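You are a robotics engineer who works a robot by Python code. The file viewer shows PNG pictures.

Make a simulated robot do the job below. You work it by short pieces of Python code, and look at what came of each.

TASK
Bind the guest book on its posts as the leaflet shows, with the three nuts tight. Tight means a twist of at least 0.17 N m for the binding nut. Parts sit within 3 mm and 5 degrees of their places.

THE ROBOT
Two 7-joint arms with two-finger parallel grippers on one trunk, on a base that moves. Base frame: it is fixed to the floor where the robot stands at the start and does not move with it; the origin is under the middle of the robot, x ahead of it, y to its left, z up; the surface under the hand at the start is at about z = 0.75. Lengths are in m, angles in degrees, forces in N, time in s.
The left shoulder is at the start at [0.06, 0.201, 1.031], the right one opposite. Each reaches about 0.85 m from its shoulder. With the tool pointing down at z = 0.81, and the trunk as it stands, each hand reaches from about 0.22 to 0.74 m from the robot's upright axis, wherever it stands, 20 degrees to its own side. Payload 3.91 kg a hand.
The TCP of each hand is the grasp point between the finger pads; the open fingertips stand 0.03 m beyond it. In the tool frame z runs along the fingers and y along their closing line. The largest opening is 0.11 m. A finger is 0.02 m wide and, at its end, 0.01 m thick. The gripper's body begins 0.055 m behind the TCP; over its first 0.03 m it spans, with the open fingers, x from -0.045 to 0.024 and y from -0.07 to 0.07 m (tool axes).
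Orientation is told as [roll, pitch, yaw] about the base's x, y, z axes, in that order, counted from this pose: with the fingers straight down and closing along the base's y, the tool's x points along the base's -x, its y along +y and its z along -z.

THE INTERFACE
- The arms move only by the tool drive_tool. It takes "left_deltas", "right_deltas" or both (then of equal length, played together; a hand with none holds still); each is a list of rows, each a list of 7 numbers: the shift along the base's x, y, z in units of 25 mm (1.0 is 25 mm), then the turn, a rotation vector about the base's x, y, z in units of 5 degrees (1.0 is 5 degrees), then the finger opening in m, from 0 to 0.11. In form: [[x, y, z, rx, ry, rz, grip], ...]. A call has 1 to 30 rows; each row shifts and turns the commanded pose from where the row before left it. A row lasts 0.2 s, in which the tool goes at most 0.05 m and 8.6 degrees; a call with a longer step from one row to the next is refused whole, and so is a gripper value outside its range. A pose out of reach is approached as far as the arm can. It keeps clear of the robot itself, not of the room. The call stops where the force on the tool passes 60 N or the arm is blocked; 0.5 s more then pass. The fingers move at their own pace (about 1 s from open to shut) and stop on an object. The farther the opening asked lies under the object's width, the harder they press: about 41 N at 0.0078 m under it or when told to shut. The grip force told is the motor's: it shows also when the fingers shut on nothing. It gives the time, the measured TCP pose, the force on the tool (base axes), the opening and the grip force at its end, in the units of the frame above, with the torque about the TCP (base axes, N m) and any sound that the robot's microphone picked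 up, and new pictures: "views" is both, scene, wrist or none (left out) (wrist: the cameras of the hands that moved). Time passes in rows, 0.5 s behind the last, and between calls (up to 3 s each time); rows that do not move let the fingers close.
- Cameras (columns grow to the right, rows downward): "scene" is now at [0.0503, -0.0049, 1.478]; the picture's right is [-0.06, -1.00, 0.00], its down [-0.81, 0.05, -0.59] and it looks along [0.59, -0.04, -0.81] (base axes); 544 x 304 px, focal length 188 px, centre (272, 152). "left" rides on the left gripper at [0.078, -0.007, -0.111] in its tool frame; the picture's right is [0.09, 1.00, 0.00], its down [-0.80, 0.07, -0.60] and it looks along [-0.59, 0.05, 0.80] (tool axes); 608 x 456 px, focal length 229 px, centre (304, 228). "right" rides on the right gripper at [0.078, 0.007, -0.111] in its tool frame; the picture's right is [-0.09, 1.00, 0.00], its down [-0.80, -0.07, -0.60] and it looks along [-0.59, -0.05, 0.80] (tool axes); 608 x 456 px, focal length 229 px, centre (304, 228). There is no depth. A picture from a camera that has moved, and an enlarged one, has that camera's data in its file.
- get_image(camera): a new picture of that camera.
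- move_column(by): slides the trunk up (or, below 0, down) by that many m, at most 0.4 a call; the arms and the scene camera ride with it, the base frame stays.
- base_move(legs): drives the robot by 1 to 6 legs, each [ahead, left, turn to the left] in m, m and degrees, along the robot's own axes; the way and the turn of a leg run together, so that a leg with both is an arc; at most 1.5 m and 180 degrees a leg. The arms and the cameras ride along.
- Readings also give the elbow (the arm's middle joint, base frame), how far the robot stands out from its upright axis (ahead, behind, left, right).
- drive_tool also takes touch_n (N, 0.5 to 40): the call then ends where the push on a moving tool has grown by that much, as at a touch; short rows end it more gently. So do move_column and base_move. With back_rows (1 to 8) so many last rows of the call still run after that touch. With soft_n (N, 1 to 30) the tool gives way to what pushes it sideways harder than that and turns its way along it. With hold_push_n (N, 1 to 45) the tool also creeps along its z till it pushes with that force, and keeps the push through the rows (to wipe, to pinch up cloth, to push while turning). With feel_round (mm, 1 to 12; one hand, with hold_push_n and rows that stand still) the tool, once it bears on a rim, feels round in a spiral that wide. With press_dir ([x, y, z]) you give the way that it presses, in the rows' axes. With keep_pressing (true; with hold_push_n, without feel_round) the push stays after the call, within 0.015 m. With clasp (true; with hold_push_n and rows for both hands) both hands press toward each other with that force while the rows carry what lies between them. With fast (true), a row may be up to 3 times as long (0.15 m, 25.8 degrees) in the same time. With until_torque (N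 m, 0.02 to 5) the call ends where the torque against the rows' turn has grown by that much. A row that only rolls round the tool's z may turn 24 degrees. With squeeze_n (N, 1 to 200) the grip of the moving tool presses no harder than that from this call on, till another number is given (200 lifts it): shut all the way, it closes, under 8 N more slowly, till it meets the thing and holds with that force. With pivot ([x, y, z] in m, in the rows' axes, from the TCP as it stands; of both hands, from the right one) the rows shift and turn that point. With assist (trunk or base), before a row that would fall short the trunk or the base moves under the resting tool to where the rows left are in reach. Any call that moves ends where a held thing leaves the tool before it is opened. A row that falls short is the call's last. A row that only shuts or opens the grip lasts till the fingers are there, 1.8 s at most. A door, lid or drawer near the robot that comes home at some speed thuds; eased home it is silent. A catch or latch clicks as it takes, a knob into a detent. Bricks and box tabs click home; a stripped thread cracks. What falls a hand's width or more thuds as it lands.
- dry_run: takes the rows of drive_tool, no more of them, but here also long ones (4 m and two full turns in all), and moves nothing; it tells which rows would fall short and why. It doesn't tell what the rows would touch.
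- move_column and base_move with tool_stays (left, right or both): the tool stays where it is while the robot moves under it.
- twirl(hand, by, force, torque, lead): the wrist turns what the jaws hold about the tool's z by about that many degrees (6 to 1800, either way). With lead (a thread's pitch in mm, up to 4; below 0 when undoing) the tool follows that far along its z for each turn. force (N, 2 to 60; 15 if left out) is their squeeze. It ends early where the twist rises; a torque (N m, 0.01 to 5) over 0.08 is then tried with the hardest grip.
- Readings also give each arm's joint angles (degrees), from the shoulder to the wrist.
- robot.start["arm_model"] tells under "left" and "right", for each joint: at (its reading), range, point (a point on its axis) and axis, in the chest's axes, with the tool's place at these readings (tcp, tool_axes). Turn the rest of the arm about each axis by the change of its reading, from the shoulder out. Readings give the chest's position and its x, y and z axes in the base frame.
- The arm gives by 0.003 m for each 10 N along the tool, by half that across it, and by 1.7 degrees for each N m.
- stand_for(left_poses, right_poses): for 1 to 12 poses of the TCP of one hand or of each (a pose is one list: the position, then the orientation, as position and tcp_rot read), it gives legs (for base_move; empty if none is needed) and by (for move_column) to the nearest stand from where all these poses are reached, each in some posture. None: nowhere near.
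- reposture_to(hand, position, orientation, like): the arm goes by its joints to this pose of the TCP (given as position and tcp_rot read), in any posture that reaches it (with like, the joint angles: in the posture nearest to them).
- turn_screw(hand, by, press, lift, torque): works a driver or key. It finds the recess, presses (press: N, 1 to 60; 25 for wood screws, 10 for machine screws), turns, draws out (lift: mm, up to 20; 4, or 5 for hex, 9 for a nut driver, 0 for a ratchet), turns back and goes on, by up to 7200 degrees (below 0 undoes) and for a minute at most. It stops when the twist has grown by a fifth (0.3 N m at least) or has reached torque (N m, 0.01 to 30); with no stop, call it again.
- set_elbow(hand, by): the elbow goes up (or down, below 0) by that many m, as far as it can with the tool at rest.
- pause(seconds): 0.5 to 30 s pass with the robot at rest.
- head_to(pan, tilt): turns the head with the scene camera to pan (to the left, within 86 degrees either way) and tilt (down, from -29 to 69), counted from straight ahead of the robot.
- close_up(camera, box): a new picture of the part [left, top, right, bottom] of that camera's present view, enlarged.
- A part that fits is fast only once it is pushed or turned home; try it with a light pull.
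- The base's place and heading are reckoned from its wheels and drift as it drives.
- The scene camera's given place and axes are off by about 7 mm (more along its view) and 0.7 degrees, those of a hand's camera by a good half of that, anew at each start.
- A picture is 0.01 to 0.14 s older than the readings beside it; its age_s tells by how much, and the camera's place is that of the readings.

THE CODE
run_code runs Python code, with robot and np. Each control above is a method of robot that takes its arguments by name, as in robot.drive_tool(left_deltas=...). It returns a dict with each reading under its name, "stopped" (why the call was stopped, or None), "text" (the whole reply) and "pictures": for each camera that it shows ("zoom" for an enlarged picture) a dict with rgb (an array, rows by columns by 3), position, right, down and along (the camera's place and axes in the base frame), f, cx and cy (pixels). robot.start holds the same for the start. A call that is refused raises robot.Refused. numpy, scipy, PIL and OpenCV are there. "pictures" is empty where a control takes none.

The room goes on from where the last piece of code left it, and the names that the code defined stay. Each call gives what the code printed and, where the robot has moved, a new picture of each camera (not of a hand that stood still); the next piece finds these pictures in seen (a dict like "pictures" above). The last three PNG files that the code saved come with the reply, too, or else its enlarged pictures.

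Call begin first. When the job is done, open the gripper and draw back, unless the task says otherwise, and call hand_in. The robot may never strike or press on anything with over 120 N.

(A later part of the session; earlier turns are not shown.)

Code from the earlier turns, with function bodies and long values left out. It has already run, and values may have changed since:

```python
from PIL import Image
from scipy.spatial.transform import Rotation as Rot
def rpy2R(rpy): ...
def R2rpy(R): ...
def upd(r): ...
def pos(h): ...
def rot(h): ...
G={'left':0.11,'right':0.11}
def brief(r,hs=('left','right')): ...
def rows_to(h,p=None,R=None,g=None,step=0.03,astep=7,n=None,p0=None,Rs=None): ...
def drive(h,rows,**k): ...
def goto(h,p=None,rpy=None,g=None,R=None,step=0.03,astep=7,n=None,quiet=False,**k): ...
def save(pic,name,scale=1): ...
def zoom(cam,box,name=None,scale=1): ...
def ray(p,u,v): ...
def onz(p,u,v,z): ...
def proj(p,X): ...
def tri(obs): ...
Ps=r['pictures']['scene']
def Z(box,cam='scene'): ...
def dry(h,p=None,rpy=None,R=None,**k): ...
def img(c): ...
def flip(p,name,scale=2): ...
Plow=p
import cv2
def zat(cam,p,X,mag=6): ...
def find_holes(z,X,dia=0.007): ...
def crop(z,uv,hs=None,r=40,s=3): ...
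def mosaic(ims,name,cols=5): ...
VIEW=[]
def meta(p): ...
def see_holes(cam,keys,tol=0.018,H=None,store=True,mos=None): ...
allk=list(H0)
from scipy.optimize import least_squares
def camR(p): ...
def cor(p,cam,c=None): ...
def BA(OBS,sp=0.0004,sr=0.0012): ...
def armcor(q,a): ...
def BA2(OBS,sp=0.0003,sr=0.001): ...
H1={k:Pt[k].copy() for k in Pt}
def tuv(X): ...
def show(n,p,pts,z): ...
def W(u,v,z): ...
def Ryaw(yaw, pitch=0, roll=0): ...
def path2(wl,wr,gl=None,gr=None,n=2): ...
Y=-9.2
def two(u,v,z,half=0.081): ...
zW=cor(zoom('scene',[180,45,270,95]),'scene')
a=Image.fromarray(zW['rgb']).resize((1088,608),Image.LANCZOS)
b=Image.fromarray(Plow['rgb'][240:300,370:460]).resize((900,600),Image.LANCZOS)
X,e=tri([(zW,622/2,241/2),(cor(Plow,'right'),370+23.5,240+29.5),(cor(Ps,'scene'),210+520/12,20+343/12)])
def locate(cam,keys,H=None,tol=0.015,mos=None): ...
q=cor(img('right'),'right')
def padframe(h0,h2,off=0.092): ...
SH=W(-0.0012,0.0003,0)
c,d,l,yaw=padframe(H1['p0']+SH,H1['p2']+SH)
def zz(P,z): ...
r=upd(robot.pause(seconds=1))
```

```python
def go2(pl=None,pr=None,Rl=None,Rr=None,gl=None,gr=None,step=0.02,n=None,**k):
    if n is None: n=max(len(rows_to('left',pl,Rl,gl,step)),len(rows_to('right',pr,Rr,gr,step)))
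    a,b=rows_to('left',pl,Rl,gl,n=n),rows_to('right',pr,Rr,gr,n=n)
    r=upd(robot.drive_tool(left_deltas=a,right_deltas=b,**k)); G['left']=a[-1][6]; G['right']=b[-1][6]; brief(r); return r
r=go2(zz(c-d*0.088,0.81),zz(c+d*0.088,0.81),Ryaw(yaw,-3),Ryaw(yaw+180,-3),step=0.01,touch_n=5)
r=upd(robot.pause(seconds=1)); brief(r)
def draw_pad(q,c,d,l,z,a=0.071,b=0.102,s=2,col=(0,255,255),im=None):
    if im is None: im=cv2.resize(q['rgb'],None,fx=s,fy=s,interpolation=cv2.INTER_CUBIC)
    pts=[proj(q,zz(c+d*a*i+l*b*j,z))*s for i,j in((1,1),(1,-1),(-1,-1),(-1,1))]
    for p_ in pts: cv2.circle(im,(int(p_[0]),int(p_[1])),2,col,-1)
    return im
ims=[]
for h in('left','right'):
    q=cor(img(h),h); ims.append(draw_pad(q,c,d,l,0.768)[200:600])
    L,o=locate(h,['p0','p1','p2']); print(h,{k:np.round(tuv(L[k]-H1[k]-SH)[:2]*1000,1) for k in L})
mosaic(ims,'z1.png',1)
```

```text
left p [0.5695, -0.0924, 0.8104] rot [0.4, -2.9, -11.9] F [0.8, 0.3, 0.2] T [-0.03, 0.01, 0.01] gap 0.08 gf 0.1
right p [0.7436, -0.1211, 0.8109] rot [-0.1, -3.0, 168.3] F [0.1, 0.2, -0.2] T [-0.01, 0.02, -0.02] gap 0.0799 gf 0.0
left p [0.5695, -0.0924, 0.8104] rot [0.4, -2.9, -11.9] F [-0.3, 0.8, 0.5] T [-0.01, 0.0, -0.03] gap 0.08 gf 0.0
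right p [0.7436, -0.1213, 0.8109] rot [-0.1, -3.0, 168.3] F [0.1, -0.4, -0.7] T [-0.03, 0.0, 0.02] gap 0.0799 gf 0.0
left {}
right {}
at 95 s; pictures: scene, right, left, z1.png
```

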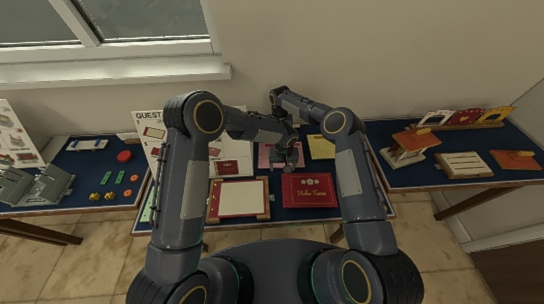

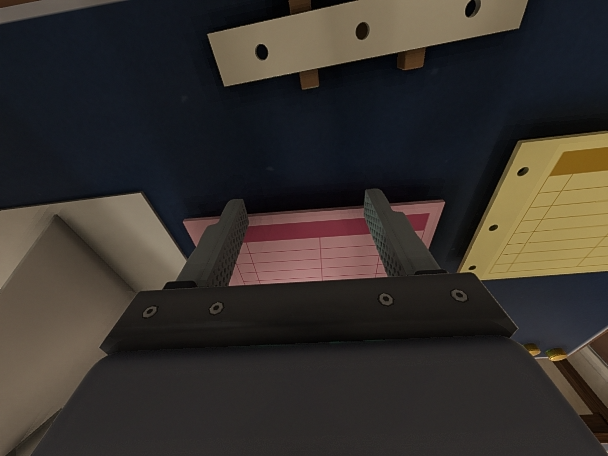

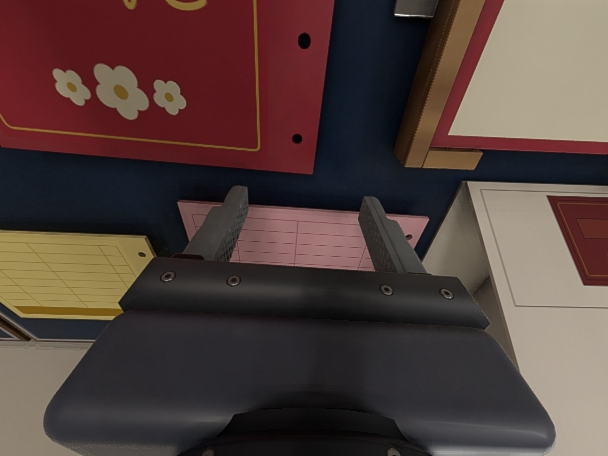

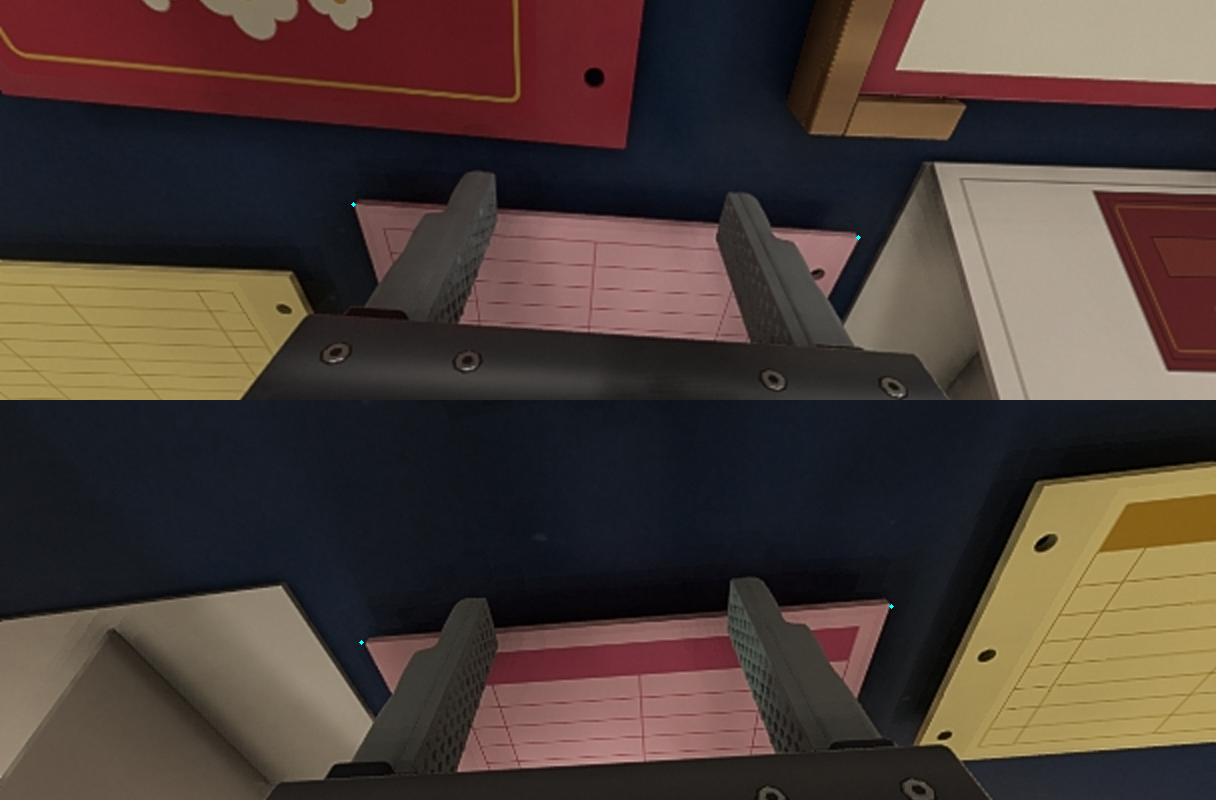

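```python
MOUNT={}
for h in('left','right'):
    ts=[];Rs=[]
    for v in VIEW:
        if v['cam']==h:
            r=v['r']; R=rpy2R(r[h+'_tcp_rot']); ts.append(R.T@(v['pic']['position']-r[h+'_position'])); Rs.append(R.T@camR(v['pic']))
    MOUNT[h]=(np.mean(ts,0),Rot.from_matrix(Rs).mean().as_matrix()); print(h,MOUNT[h][0])
def campose(h,p=None):
    p=img(h) if p is None else p
    R=camR(p)@MOUNT[h][1].T; return p['position']-R@MOUNT[h][0],R
def both(dl,dr=None,n=1,gl=None,gr=None,rl=(0,0,0),rr=None,still=0,quiet=False,**k):
    dr=dl if dr is None else dr; rr=rl if rr is None else rr
    if gl is not None: G['left']=gl
    if gr is not None: G['right']=gr
    mk=lambda d_,r_,g:[[float(x) for x in list(np.array(d_)/n/0.025)+list(np.array(r_)/n/5)+[g]]]*n+[[0,0,0,0,0,0,g]]*still
    r=upd(robot.drive_tool(left_deltas=mk(dl,rl,G['left']),right_deltas=mk(dr,rr,G['right']),**k))
    if not quiet: brief(r)
    return r
def rep(tag=''):
    for h in('left','right'):
        P,R=campose(h); print(tag,h,'read',np.round(tuv(pos(h))*1000,1),'cam',np.round(tuv(P)*1000,1),np.round(R2rpy(R),2))
print('target',tuv(c-d*0.088),tuv(c+d*0.088))
rep('0')
both([0,0,0],gl=0.05,gr=0.05,still=2,quiet=True); rep('1')
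both(W(0,0.003,0),W(0,-0.003,0),still=2,quiet=True); rep('2')
both(W(0,0,0.01),still=2,quiet=True); rep('3')
both(W(0,0,-0.01),still=2,quiet=True); rep('4')
both(W(0,0.001,0),still=2,quiet=True); rep('5')
both(W(0,-0.001,0),still=2,quiet=True); rep('6')
for h in('left','right'):
    L,o=locate(h,['p0','p1','p2']); print(h,{k:np.round(tuv(L[k]-H1[k]-SH)[:2]*1000,1) for k in L})
save(img('scene'),'z1.png')
```

```text
left [ 0.0779 -0.0069 -0.1116]
right [ 0.0771  0.0074 -0.1108]
target [0.579  0.0034 0.7678] [ 0.7548 -0.0038  0.7678]
0 left read [576.9  -0.2 810.4] cam [578.5   0.3 809.4] [  0.39  -2.84 -11.99]
0 right read [753.4  -0.9 810.9] cam [755.1  -0.1 811.5] [ -0.27  -2.95 168.38]
1 left read [577.2   1.5 810.2] cam [579.3   1.8 811.3] [  0.42  -2.84 -12.03]
1 right read [753.8  -0.4 811.1] cam [755.2   1.6 812.4] [  0.27  -3.06 168.21]
2 left read [578.1   3.4 810.1] cam [577.9   2.1 810.5] [  0.35  -2.76 -11.9 ]
2 right read [752.7  -3.2 812.2] cam [753.7  -2.4 812.3] [  0.3   -3.09 168.22]
3 left read [578.1   4.2 821.1] cam [579.4   3.  822.1] [  0.49  -2.82 -12.05]
3 right read [753.9  -4.  823.4] cam [755.3  -3.5 821.9] [  0.29  -3.13 168.31]
4 left read [578.2   1.4 811.8] cam [578.8   2.6 811.5] [  0.47  -2.81 -12.06]
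4 right read [754.7  -4.5 811.1] cam [755.1  -3.  812. ] [  0.27  -3.05 168.28]
5 left read [577.8   4.3 812. ] cam [577.5   4.7 810.7] [  0.41  -2.85 -12.  ]
5 right read [752.8  -2.9 811. ] cam [754.8  -1.  812.8] [  0.37  -3.09 168.17]
6 left read [579.4   4.7 809.6] cam [579.7   4.6 809.6] [  0.44  -2.83 -12.08]
6 right read [752.9  -3.  811.1] cam [754.9  -1.  812.9] [  0.37  -3.08 168.17]
left {'p0': array([1.5, 1. ])}
right {'p2': array([-1.1,  1.2])}
at 100 s; pictures: scene, right, left, z1.png
```

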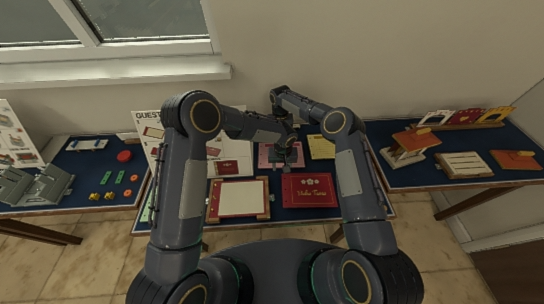

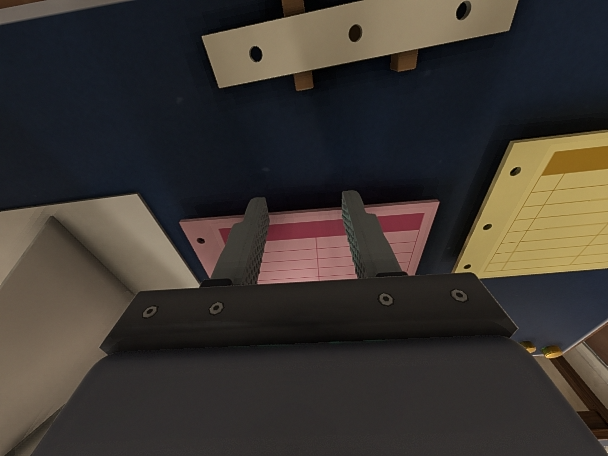

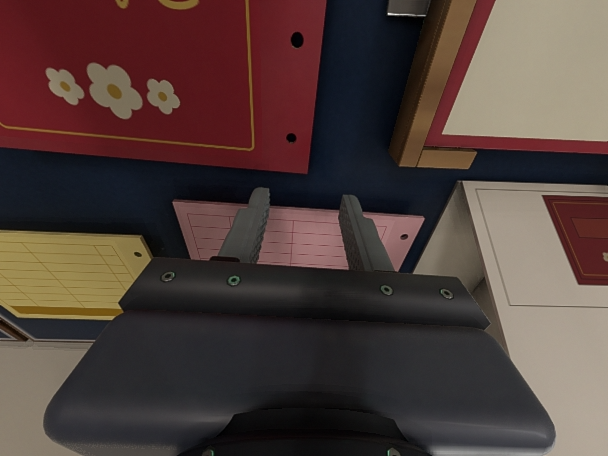

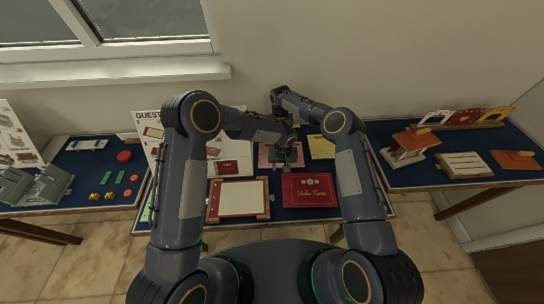

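```python
def mv(h,dd,n=1,rv=(0,0,0),g=None,still=0,quiet=False,**k):
    if g is not None: G[h]=g
    rows=[[float(x) for x in list(np.array(dd)/n/0.025)+list(np.array(rv)/n/5)+[G[h]]]]*n+[[0,0,0,0,0,0,G[h]]]*still
    r=upd(getattr(robot,'drive_tool')(**{h+'_deltas':rows},**k))
    if not quiet: brief(r,(h,))
    return r
mv('left',[0,0,0],rv=(-0.4,0,0.5)); mv('right',[0,0,0],rv=(-0.3,0,0.2))
both([0,0,-0.022],n=8,touch_n=3)
for h in('left','right'):
    r=mv(h,[0,0,-0.014],n=14,touch_n=2.5); print(r['text'].split('\n')[0:3]); 
    r=upd(robot.pause(seconds=0.5)); print(h,r[h+'_mean force'],r[h+'_position'],campose(h)[0])
```

```text
left p [0.5725, -0.0882, 0.81] rot [-0.1, -2.7, -11.4] F [0.6, -0.9, -0.1] T [-0.03, -0.02, -0.01] gap 0.0501 gf 0.0
right p [0.7426, -0.1229, 0.8109] rot [0.5, -3.1, 168.3] F [0.5, 0.4, -0.4] T [0.0, -0.03, 0.01] gap 0.0502 gf 0.1
left p [0.5712, -0.0918, 0.7889] rot [-0.1, -2.7, -11.4] F [0.1, -0.1, -1.0] T [0.03, 0.01, 0.01] gap 0.0501 gf 0.0
right p [0.7428, -0.1234, 0.7913] rot [0.5, -3.1, 168.3] F [0.1, -0.6, -1.1] T [0.01, 0.0, 0.0] gap 0.0502 gf 0.1
left p [0.5707, -0.0879, 0.7792] rot [-0.1, -2.7, -11.4] F [0.1, 0.5, -0.4] T [-0.02, -0.06, -0.02] gap 0.0501 gf 0.2
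STOPPED stopped in row 10 (left hand): the force on the tool changed by as much as was asked; the commanded pose now lies on the row's line, as far along as the tool got
['clock: 105.9', 'left_position: [0.5707, -0.0879, 0.7792]', 'left_tcp_rot: [-0.1, -2.7, -11.4]']
left [0.42, 0.22, -0.34] [0.5708, -0.0879, 0.7794] [ 0.5724 -0.0896  0.7796]
right p [0.7426, -0.1217, 0.7802] rot [0.3, -3.1, 168.4] F [-0.1, 0.4, 0.4] T [0.02, -0.01, 0.02] gap 0.0502 gf 0.9
STOPPED stopped in row 13 (right hand): the force on the tool changed by as much as was asked; the commanded pose now lies on the row's line, as far along as the tool got
['clock: 109.5', 'left_position: [0.5707, -0.0879, 0.7793]', 'left_tcp_rot: [-0.1, -2.7, -11.4]']
right [-0.23, -0.28, -0.13] [0.7427, -0.1217, 0.7802] [ 0.745  -0.1208  0.7812]
at 110 s; pictures: scene, right, left
```

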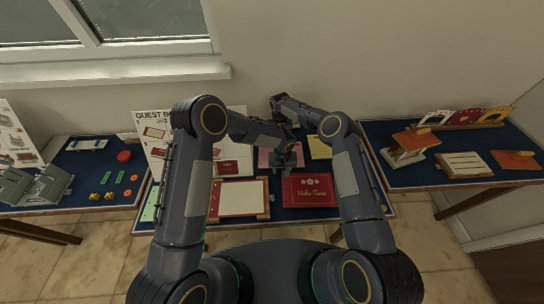

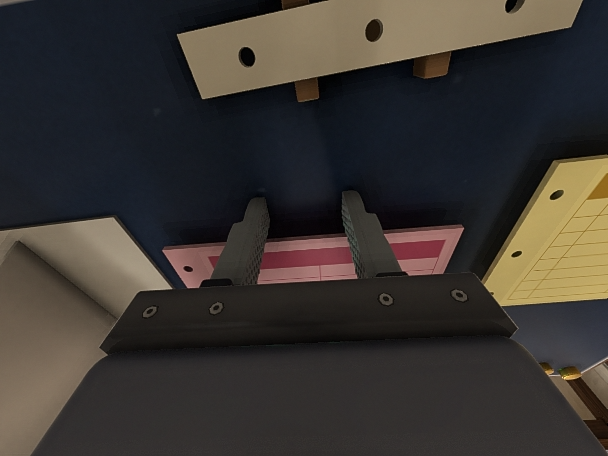

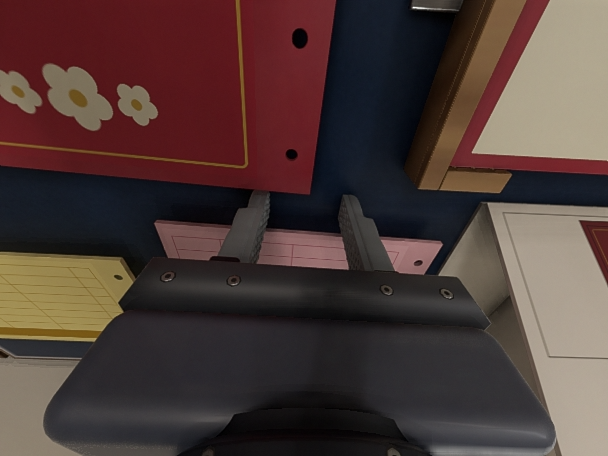

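```python
both([0,0,0.009],n=3)
def clasp(dd=(0,0,0),rv=(0,0,0),n=1,still=0,F=10,quiet=False,**k):
    piv=((pos('left')+pos('right'))/2-pos('right')+[0,0,-0.023]).tolist()
    r=both(dd,n=n,rl=rv,still=still,quiet=True,hold_push_n=F,clasp=True,pivot=piv,**k)
    if not quiet:
        brief(r); print('mean',r.get('left_mean force'),r.get('right_mean force'),'sep',round(np.linalg.norm(pos('left')-pos('right')),4))
    return r
r=clasp(n=1,still=10); print(r['text'])
```

```text
left p [0.5716, -0.0892, 0.7901] rot [-0.1, -2.7, -11.4] F [-0.7, 0.0, 0.8] T [0.03, -0.01, 0.0] gap 0.0501 gf 0.0
right p [0.7435, -0.1218, 0.7894] rot [0.4, -3.1, 168.3] F [0.7, -0.3, -0.5] T [0.0, 0.01, 0.0] gap 0.0502 gf 0.0
left p [0.5767, -0.0903, 0.7894] rot [0.0, -1.9, -11.8] F [-10.2, 1.0, 3.1] T [0.01, 0.21, -0.16] gap 0.0501 gf 0.0
right p [0.7378, -0.1229, 0.7893] rot [0.3, -2.4, 168.1] F [10.2, -1.6, -0.2] T [-0.06, -0.22, 0.04] gap 0.0502 gf 0.0
mean [-7.96, 0.92, 2.13] [8.03, -0.69, 0.18] sep 0.1644
clock: 113.6
left_position: [0.5767, -0.0903, 0.7894]
left_tcp_rot: [0.0, -1.9, -11.8]
left_ft_force: [-10.2, 1.0, 3.1]
left_mean force: [-7.96, 0.92, 2.13]
left_torque: [0.01, 0.21, -0.16]
left_finger_gap: 0.0501
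left_grip_force: 0.0
left_joint angles: [-23.0, 65.0, 9.6, 84.1, -39.2, 46.4, 56.0]
left_elbow: [0.4759, 0.1227, 1.2077]
right_position: [0.7378, -0.1229, 0.7893]
right_tcp_rot: [0.3, -2.4, 168.1]
right_ft_force: [10.2, -1.6, -0.2]
right_mean force: [8.03, -0.69, 0.18]
right_torque: [-0.06, -0.22, 0.04]
right_finger_gap: 0.0502
right_grip_force: 0.0
right_joint angles: [-3.3, 78.5, 23.9, 43.4, -45.6, 72.6, -147.9]
right_elbow: [0.4657, -0.2235, 1.1013]
left joints allow a turn about the tool's z of: [240.0, -180.0]
right joints allow a turn about the tool's z of: [340.0, -20.0]
trunk travel left (down, up): [-0.475, 0.115]
robot x, y, heading: [0.1201, 0.0398, -9.2]
stands out: [0.749, 0.287, 0.293, 0.287]
chest position: [0.1166, 0.0414, 1.0297]
chest axes: [[0.987, -0.1605, -0.0027], [0.1605, 0.987, 0.0003], [0.0026, -0.0007, 1.0]]
head pan, tilt: [-3.6, 53.7]
at 114 s; pictures: scene, right, left
```

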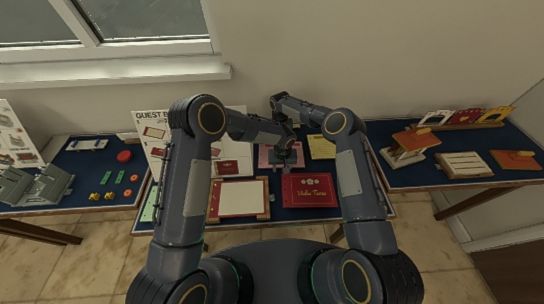

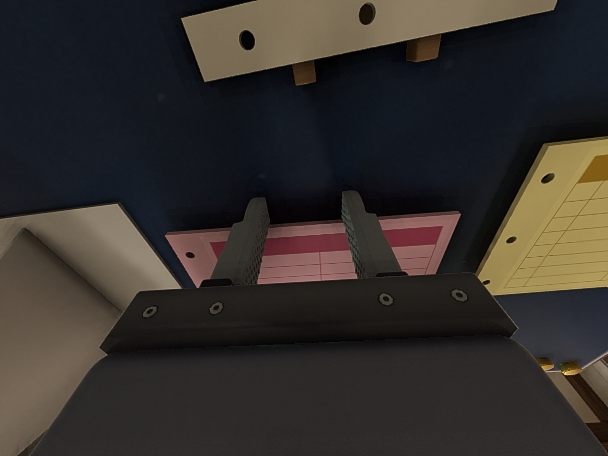

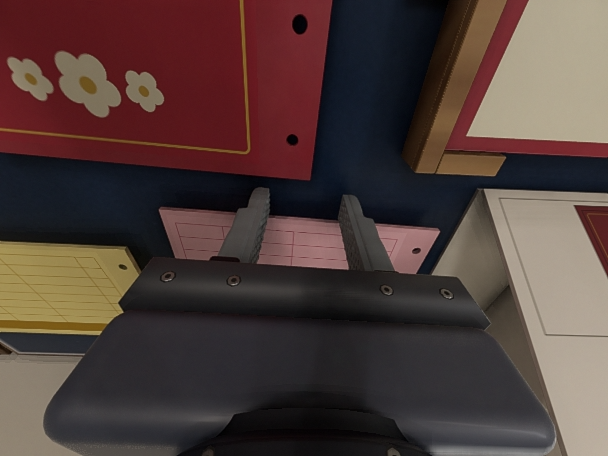

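```python
def hole_in_tool(h,guess_tool,mag=6,show=None):
    # returns normalised image coords of the hole nearest to a guess given in tool axes
    p=img(h); P,R=campose(h,p); X=P+R@np.array(guess_tool)
    z=zat(h,cor(p,h),X,mag); q=cor(z,h)
    cs=[h_ for h_ in find_holes(z,X) if h_['res']<0.04]
    if not cs: return None,z
    h_=min(cs,key=lambda a:np.linalg.norm(a['uv']-proj(q,X)))
    return np.array([(h_['uv'][0]-z['cx'])/z['f'],(h_['uv'][1]-z['cy'])/z['f']])*229,z
GT={'left':[-0.031,0.092,0.022],'right':[-0.031,-0.092,0.022]}
def chk(name=None):
    o=[hole_in_tool(h,GT[h]) for h in('left','right')]; print('holes px',[x[0] for x in o])
    if name: mosaic([x[1]['rgb'] for x in o],name,2)
chk()
r=clasp([0,0,0.012],n=6,still=4); chk()
r=upd(robot.pause(seconds=2)); brief(r); print(r['left_mean force'],r['right_mean force']); chk('z1.png')
```

```text
holes px [array([112.5194,  22.8071]), array([-114.0567,   27.3441])]
left p [0.5773, -0.0903, 0.8004] rot [0.0, -1.9, -11.8] F [-9.7, 1.0, -0.4] T [0.04, 0.26, -0.15] gap 0.0501 gf 0.0
right p [0.738, -0.1207, 0.8042] rot [0.3, -2.4, 168.1] F [9.4, -1.3, -0.4] T [-0.08, -0.25, 0.0] gap 0.0502 gf 0.1
mean [-9.76, 0.93, -0.44] [9.65, -0.86, 0.05] sep 0.1636
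holes px [array([112.5887,  22.9355]), array([-113.9678,   27.2003])]
left p [0.5773, -0.0903, 0.8003] rot [0.0, -1.9, -11.8] F [-10.7, 0.3, -0.3] T [0.04, 0.25, -0.14] gap 0.0501 gf 0.3
right p [0.7379, -0.1207, 0.8041] rot [0.3, -2.4, 168.1] F [9.7, -0.9, -0.7] T [-0.05, -0.25, -0.01] gap 0.0502 gf 0.0
[-9.51, 0.83, -0.56] [9.6, -0.87, -0.38]
holes px [array([112.585 ,  22.9378]), array([-113.956 ,   27.1959])]
at 118 s; pictures: scene, right, left, z1.png
```

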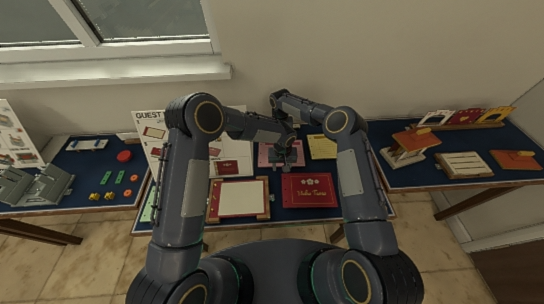

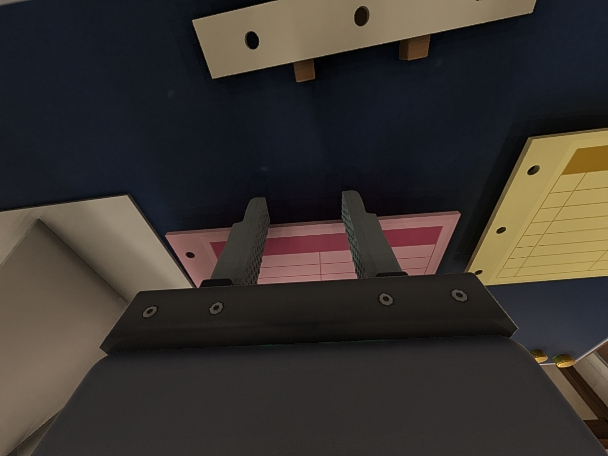

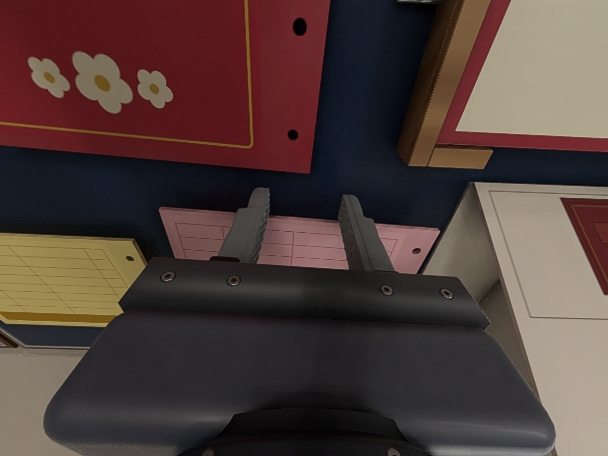

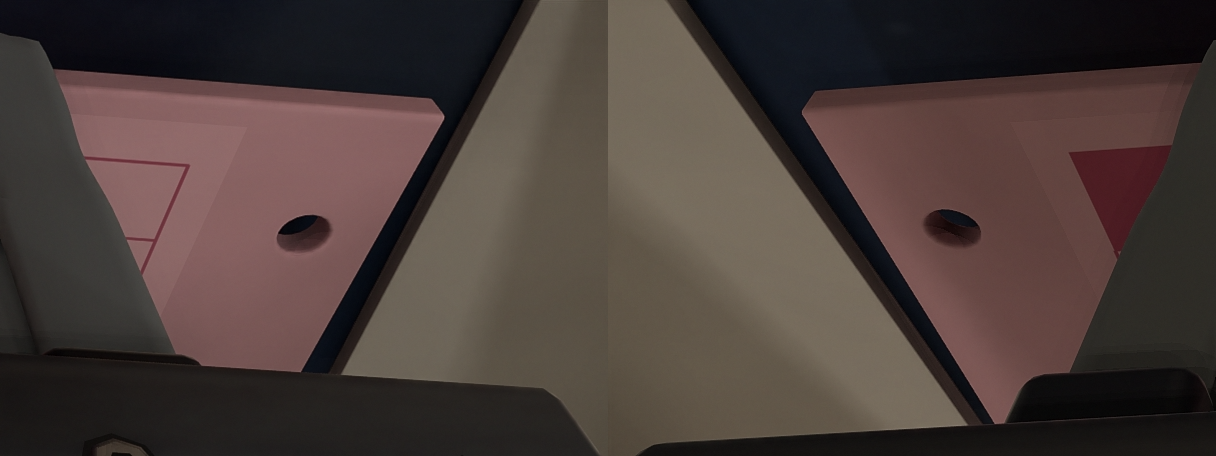

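```python
r=clasp([0,0,0.028],n=7,still=2); chk()
r=clasp(W(-0.06,-0.004,0),n=15,still=2); chk()
r=clasp(W(-0.138,0,0),rv=(0,0,2.3),n=26,still=3); chk('z1.png')
print(tuv((pos('left')+pos('right'))/2))
```

```text
left p [0.5777, -0.089, 0.8272] rot [-0.1, -1.7, -11.7] F [-9.6, 0.9, -0.2] T [0.08, 0.24, -0.14] gap 0.0501 gf 0.1
right p [0.7374, -0.1214, 0.8309] rot [0.3, -2.3, 168.2] F [10.9, -1.2, -0.6] T [-0.04, -0.24, 0.03] gap 0.0502 gf 0.1
mean [-10.31, 1.14, -0.8] [10.51, -1.54, -0.25] sep 0.163
holes px [array([112.709 ,  22.9405]), None]
left p [0.517, -0.0845, 0.8281] rot [-0.1, -2.0, -11.7] F [-9.4, 0.6, -0.5] T [-0.02, 0.23, -0.08] gap 0.0501 gf 0.3
right p [0.6776, -0.1156, 0.8305] rot [0.2, -2.4, 168.2] F [9.3, -1.2, -0.9] T [0.02, -0.25, 0.01] gap 0.0502 gf 0.1
mean [-9.6, 1.4, -0.28] [9.52, -1.55, -0.58] sep 0.1636
holes px [array([112.689,  23.007]), None]
left p [0.381, -0.0653, 0.8301] rot [0.2, -1.9, -9.4] F [-10.4, 1.0, 0.0] T [-0.01, 0.25, -0.06] gap 0.05 gf 0.3
right p [0.5438, -0.0914, 0.8296] rot [0.3, -2.2, 170.6] F [10.1, -1.1, -0.2] T [0.01, -0.27, 0.0] gap 0.0502 gf 0.0
mean [-9.28, 0.79, -0.39] [9.88, -0.78, -0.16] sep 0.1649
holes px [None, None]
[ 0.469  -0.0034  0.8298]
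at 129 s; pictures: scene, right, left, z1.png
```

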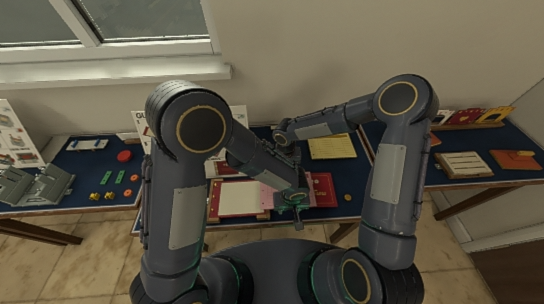

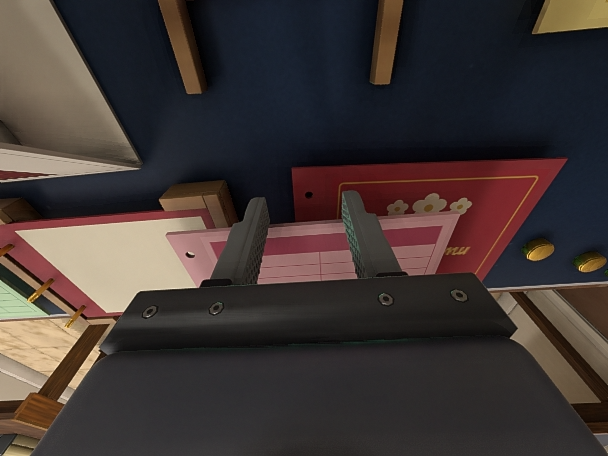

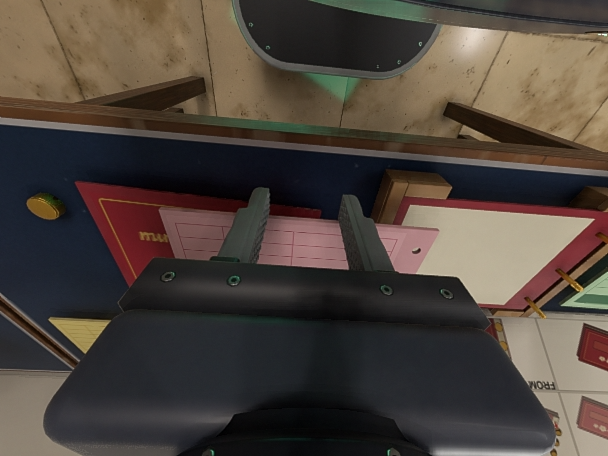

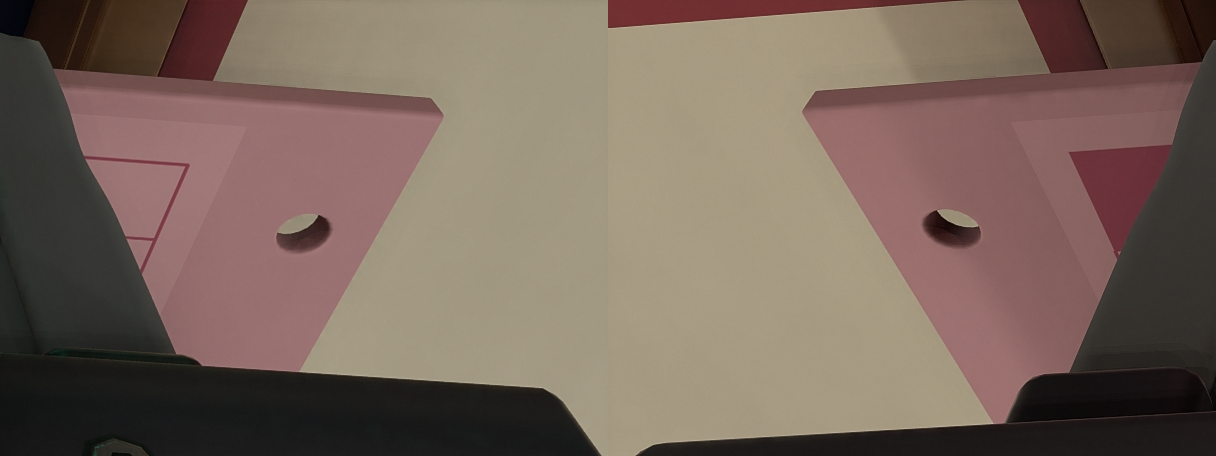

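```python
r=clasp(W(-0.002,0.03,0.005),n=6,quiet=True)
r=clasp(W(0,0.06,0),n=12,still=1)
save(img('scene'),'z2.png',2)
r=clasp(W(0,0.07,0),n=14,still=3)
print(tuv((pos('left')+pos('right'))/2))
def zpair(off=(0,0,0),mag=6,name='z1.png'):
    out={}
    for h in('left','right'):
        p=img(h); P,R=campose(h,p); X=P+R@np.array(GT[h])+np.array(off)
        out[h]=cor(zat(h,cor(p,h),X,mag),h)
    mosaic([out[h]['rgb'] for h in out],name,2); return out
zp=zpair(W(0,0.015,-0.012))
```

```text
left p [0.3955, 0.0213, 0.8326] rot [0.1, -1.9, -9.5] F [-10.2, 0.5, -0.7] T [-0.01, 0.26, -0.13] gap 0.05 gf 0.0
right p [0.5561, -0.0023, 0.834] rot [0.4, -2.2, 170.4] F [10.6, -0.3, -0.3] T [0.03, -0.27, -0.03] gap 0.0502 gf 0.2
mean None None sep 0.1623
left p [0.406, 0.0924, 0.8345] rot [0.2, -1.8, -9.6] F [-11.5, 0.1, -0.5] T [0.01, 0.26, -0.17] gap 0.05 gf 0.1
right p [0.5666, 0.067, 0.8342] rot [0.4, -2.3, 170.4] F [9.8, 0.1, -0.8] T [0.01, -0.29, -0.07] gap 0.0502 gf 0.4
mean [-10.49, 0.14, -0.32] [10.54, 0.08, -0.56] sep 0.1626
[0.4673 0.1564 0.8344]
at 138 s; pictures: scene, right, left, z2.png, z1.png
```

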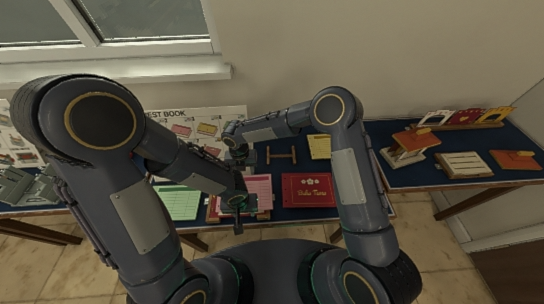

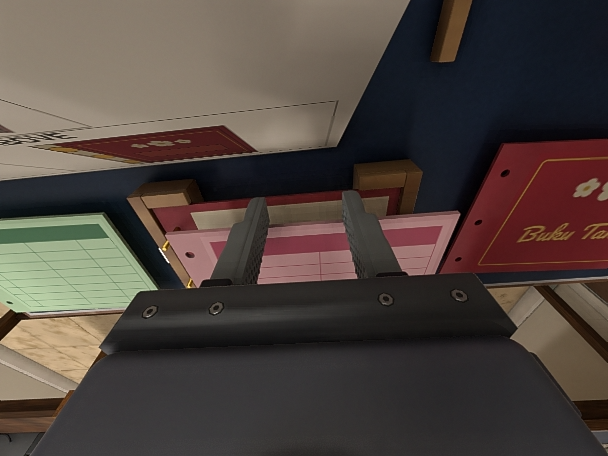

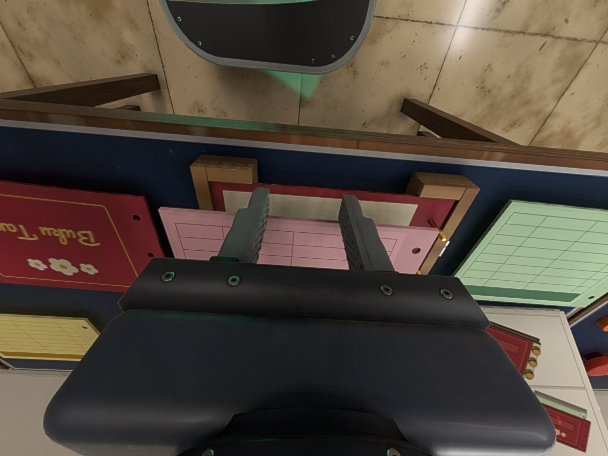

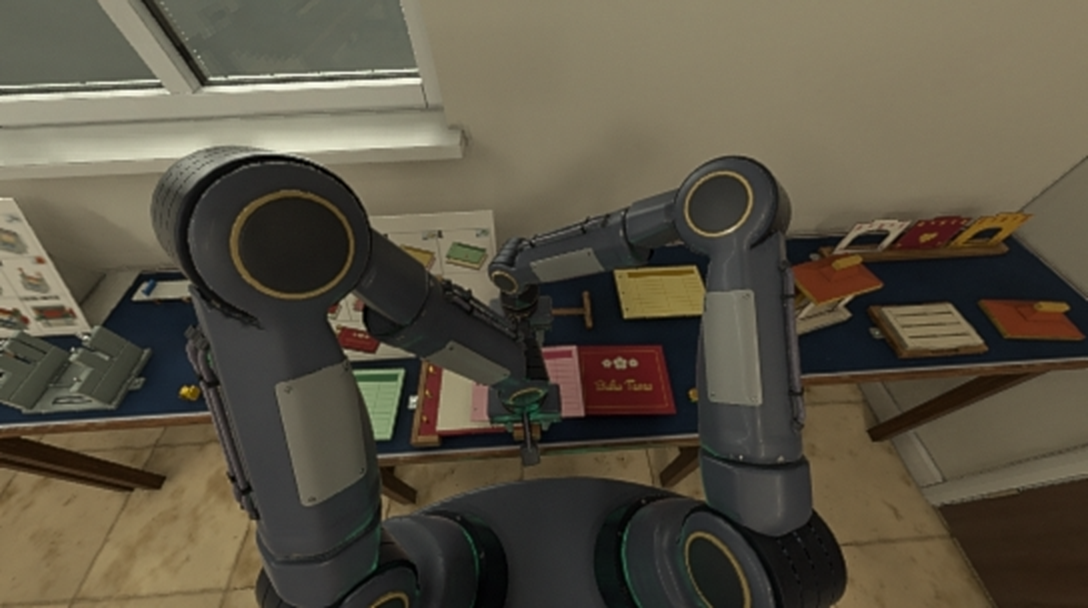

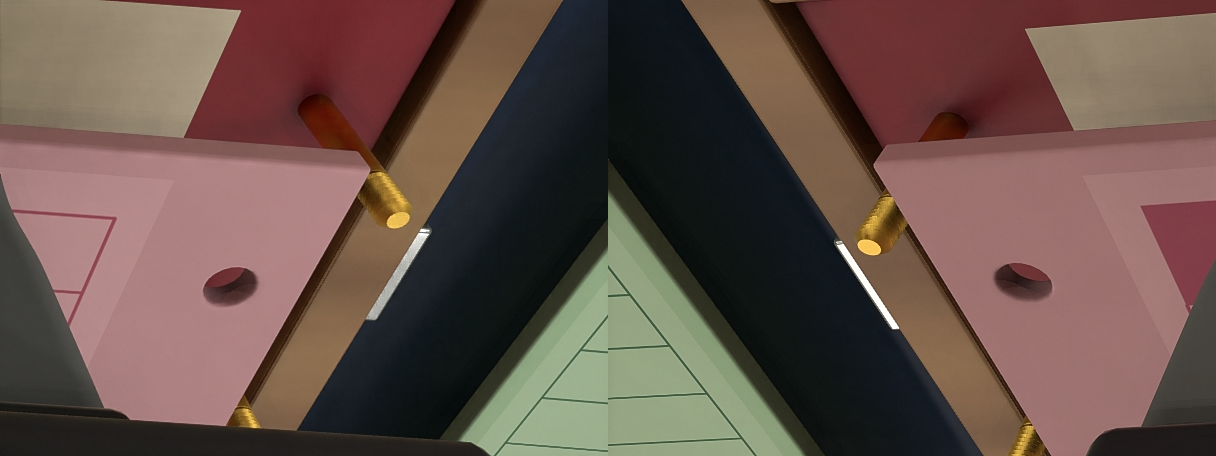

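```python
ZP=0.801
def solve_off(zp,hl,pl,hr,pr):
    def offs(dz):
        a=tuv(onz(zp['left'],*pl,ZP))-tuv(onz(zp['left'],*hl,ZP+dz)); b=tuv(onz(zp['right'],*pr,ZP))-tuv(onz(zp['right'],*hr,ZP+dz)); return a,b
    s=least_squares(lambda x:[(lambda a,b:a[0]-b[0])(*offs(x[0]))],[0.01],x_scale=0.001); a,b=offs(s.x[0])
    print('posts',tuv(onz(zp['left'],*pl,ZP)),tuv(onz(zp['right'],*pr,ZP)))
    print('top above tips mm',round(s.x[0]*1000,2),'near',np.round(a*1000,2),'far',np.round(b*1000,2),'turn',round(np.degrees((b[1]-a[1])/0.1),2))
    return s.x[0],a,b
def big(zp,pts,name='z1.png',r=40,s=5):
    ims=[]
    for h,uv in pts:
        im=crop(zp[h],np.array(uv),r=r,s=s); cc=int((r-0.5)*s+s/2)
        cv2.drawMarker(im,(r*s,r*s),(0,255,255),cv2.MARKER_CROSS,14,1); ims.append(im)
    mosaic(ims,name,2)
hl,pl,hr,pr=(230.5,287),(399,220),(415,282),(261,247)
dz,a,b=solve_off(zp,hl,pl,hr,pr)
big(zp,[('left',hl),('left',pl),('right',hr),('right',pr)])
print('expected',0.768+0.045-ZP)
```

```text
posts [0.4156 0.2755 0.801 ] [0.5163 0.2752 0.801 ]
top above tips mm 12.55 near [ -3.18  27.93 -12.55] far [ -3.18  27.77 -12.55] turn -0.09
expected 0.01200000000000001
at 138 s; pictures: z1.png
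```

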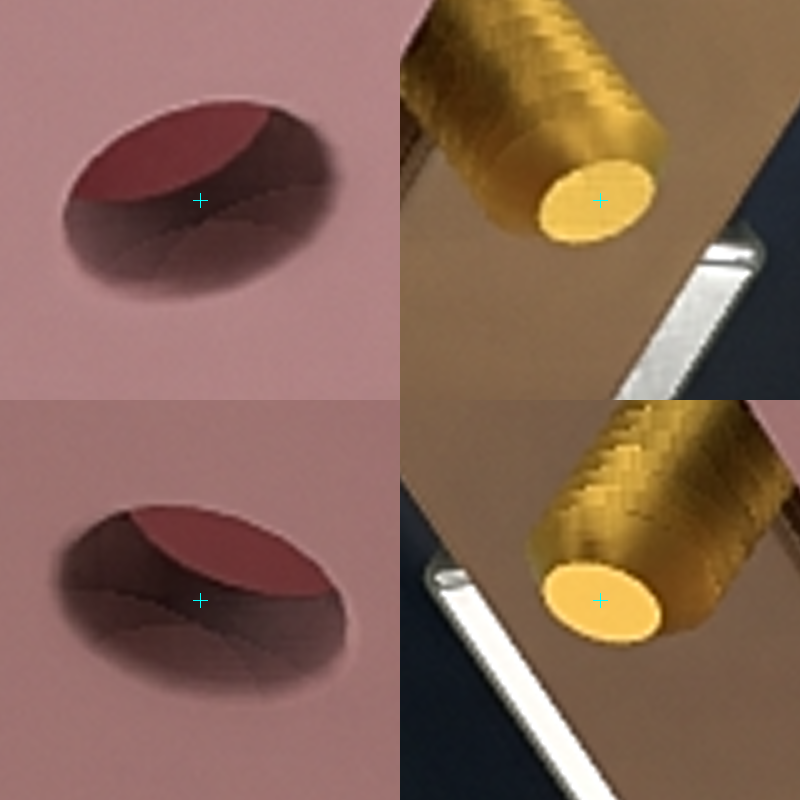

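```python
ZB=0.7745
refL=onz(zp['left'],*pl,ZP)-onz(zp['left'],241,10,ZB); refR=onz(zp['right'],*pr,ZP)-onz(zp['right'],417,29,ZB); print(tuv(refL),tuv(refR))
r=clasp(W(-0.0032,0.02785,0),n=10,still=2)
r=clasp(W(0,0,-0.0055),n=4,still=3)
zp=zpair(W(0,-0.004,-0.012))
```

```text
[0.0163 0.0183 0.0265] [-0.0159  0.018   0.0265]
left p [0.4065, 0.12, 0.8344] rot [0.2, -1.8, -9.5] F [-10.4, 0.6, 1.2] T [0.01, 0.24, -0.15] gap 0.05 gf 0.7
right p [0.5683, 0.0945, 0.8363] rot [0.4, -2.3, 170.4] F [10.1, 0.2, -1.4] T [0.0, -0.26, -0.02] gap 0.0502 gf 0.1
mean [-10.39, 0.5, -0.71] [10.11, -0.27, -0.88] sep 0.1638
left p [0.4074, 0.1202, 0.8285] rot [0.2, -1.8, -9.4] F [-10.0, 1.6, 0.0] T [0.03, 0.24, -0.09] gap 0.05 gf 0.5
right p [0.5676, 0.0947, 0.8288] rot [0.4, -2.3, 170.5] F [10.0, -1.2, 0.4] T [0.0, -0.27, -0.01] gap 0.0502 gf 0.4
mean [-10.01, 0.99, -0.29] [9.87, -0.79, -0.4] sep 0.1622
at 142 s; pictures: scene, right, left, z1.png
```

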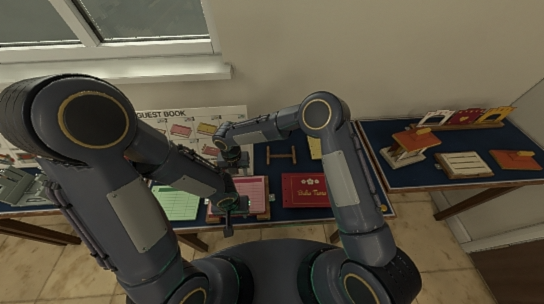

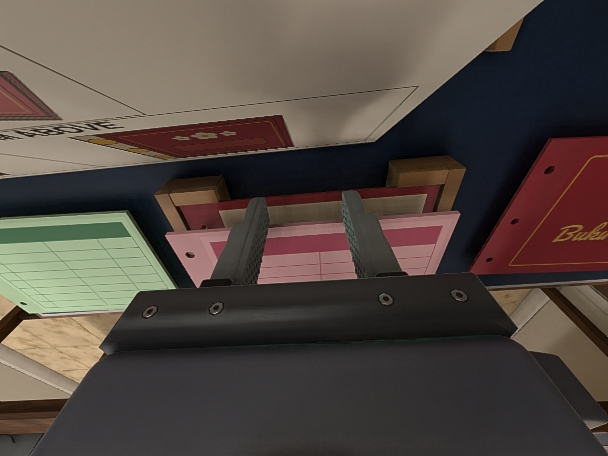

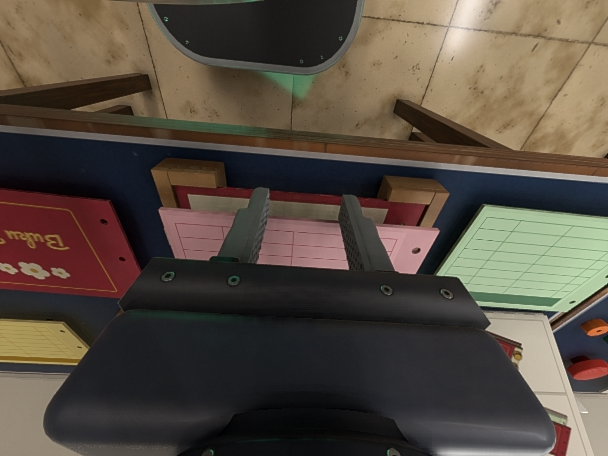

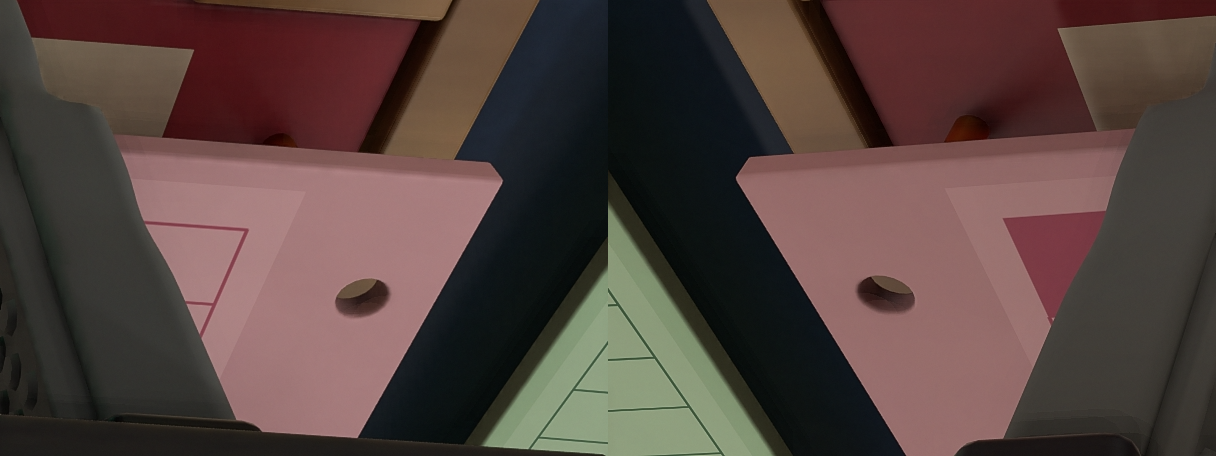

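```python
pl2=proj(zp['left'],onz(zp['left'],194,49.5,ZB)+refL); pr2=proj(zp['right'],onz(zp['right'],1058-608,29,ZB)+refR)
dz,a,b=solve_off(zp,(362.5,298),pl2,(886-608,294),pr2)
```

```text
posts [0.4156 0.2753 0.801 ] [0.516  0.2752 0.801 ]
top above tips mm 6.71 near [ 0.17  0.33 -6.71] far [ 0.17  0.25 -6.71] turn -0.05
at 142 s; pictures: none, as the robot has not moved
```

```python
r=clasp(W(0.0002,0.0003,-0.003),n=3,still=3)
for i in range(3):
    r=clasp(W(0,0,-0.002),n=2,still=3)
    if r['left_mean force'][2]+r['right_mean force'][2]>1.5: break
zp=zpair(W(0,-0.004,-0.012))
```

```text
left p [0.4081, 0.1205, 0.8256] rot [0.2, -1.8, -9.4] F [-10.1, 1.0, -1.3] T [0.03, 0.28, -0.14] gap 0.05 gf 0.4
right p [0.5691, 0.095, 0.8265] rot [0.4, -2.3, 170.5] F [9.7, -1.0, 0.0] T [0.01, -0.29, 0.06] gap 0.0502 gf 0.3
mean [-9.58, 0.34, -0.57] [9.86, -0.49, -0.42] sep 0.163
left p [0.4081, 0.1206, 0.8228] rot [0.2, -1.9, -9.5] F [-9.5, 0.0, -0.5] T [-0.02, 0.24, -0.14] gap 0.05 gf 0.1
right p [0.5687, 0.0948, 0.8251] rot [0.4, -2.3, 170.4] F [10.2, -0.6, 0.4] T [-0.01, -0.25, -0.01] gap 0.0502 gf 0.2
mean [-10.29, 0.38, -0.15] [10.36, -0.36, -0.6] sep 0.1627
left p [0.4076, 0.12, 0.8205] rot [0.2, -1.8, -9.5] F [-11.0, 0.6, -1.3] T [0.01, 0.25, -0.16] gap 0.05 gf 0.2
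right p [0.5703, 0.0979, 0.8226] rot [0.4, -2.3, 170.4] F [11.4, -1.2, -0.1] T [0.01, -0.3, 0.03] gap 0.0502 gf 0.3
mean [-9.96, 0.6, -0.35] [9.62, -0.62, -0.53] sep 0.1642
left p [0.4075, 0.1198, 0.8192] rot [0.2, -1.8, -9.5] F [-9.9, 1.0, 0.1] T [-0.05, 0.23, -0.15] gap 0.05 gf 0.3
right p [0.5689, 0.0947, 0.8208] rot [0.4, -2.3, 170.4] F [9.5, -0.3, -0.4] T [0.01, -0.29, -0.03] gap 0.0502 gf 0.1
mean [-10.32, 0.54, -0.26] [10.39, -0.77, -0.31] sep 0.1633
at 147 s; pictures: scene, right, left, z1.png
```

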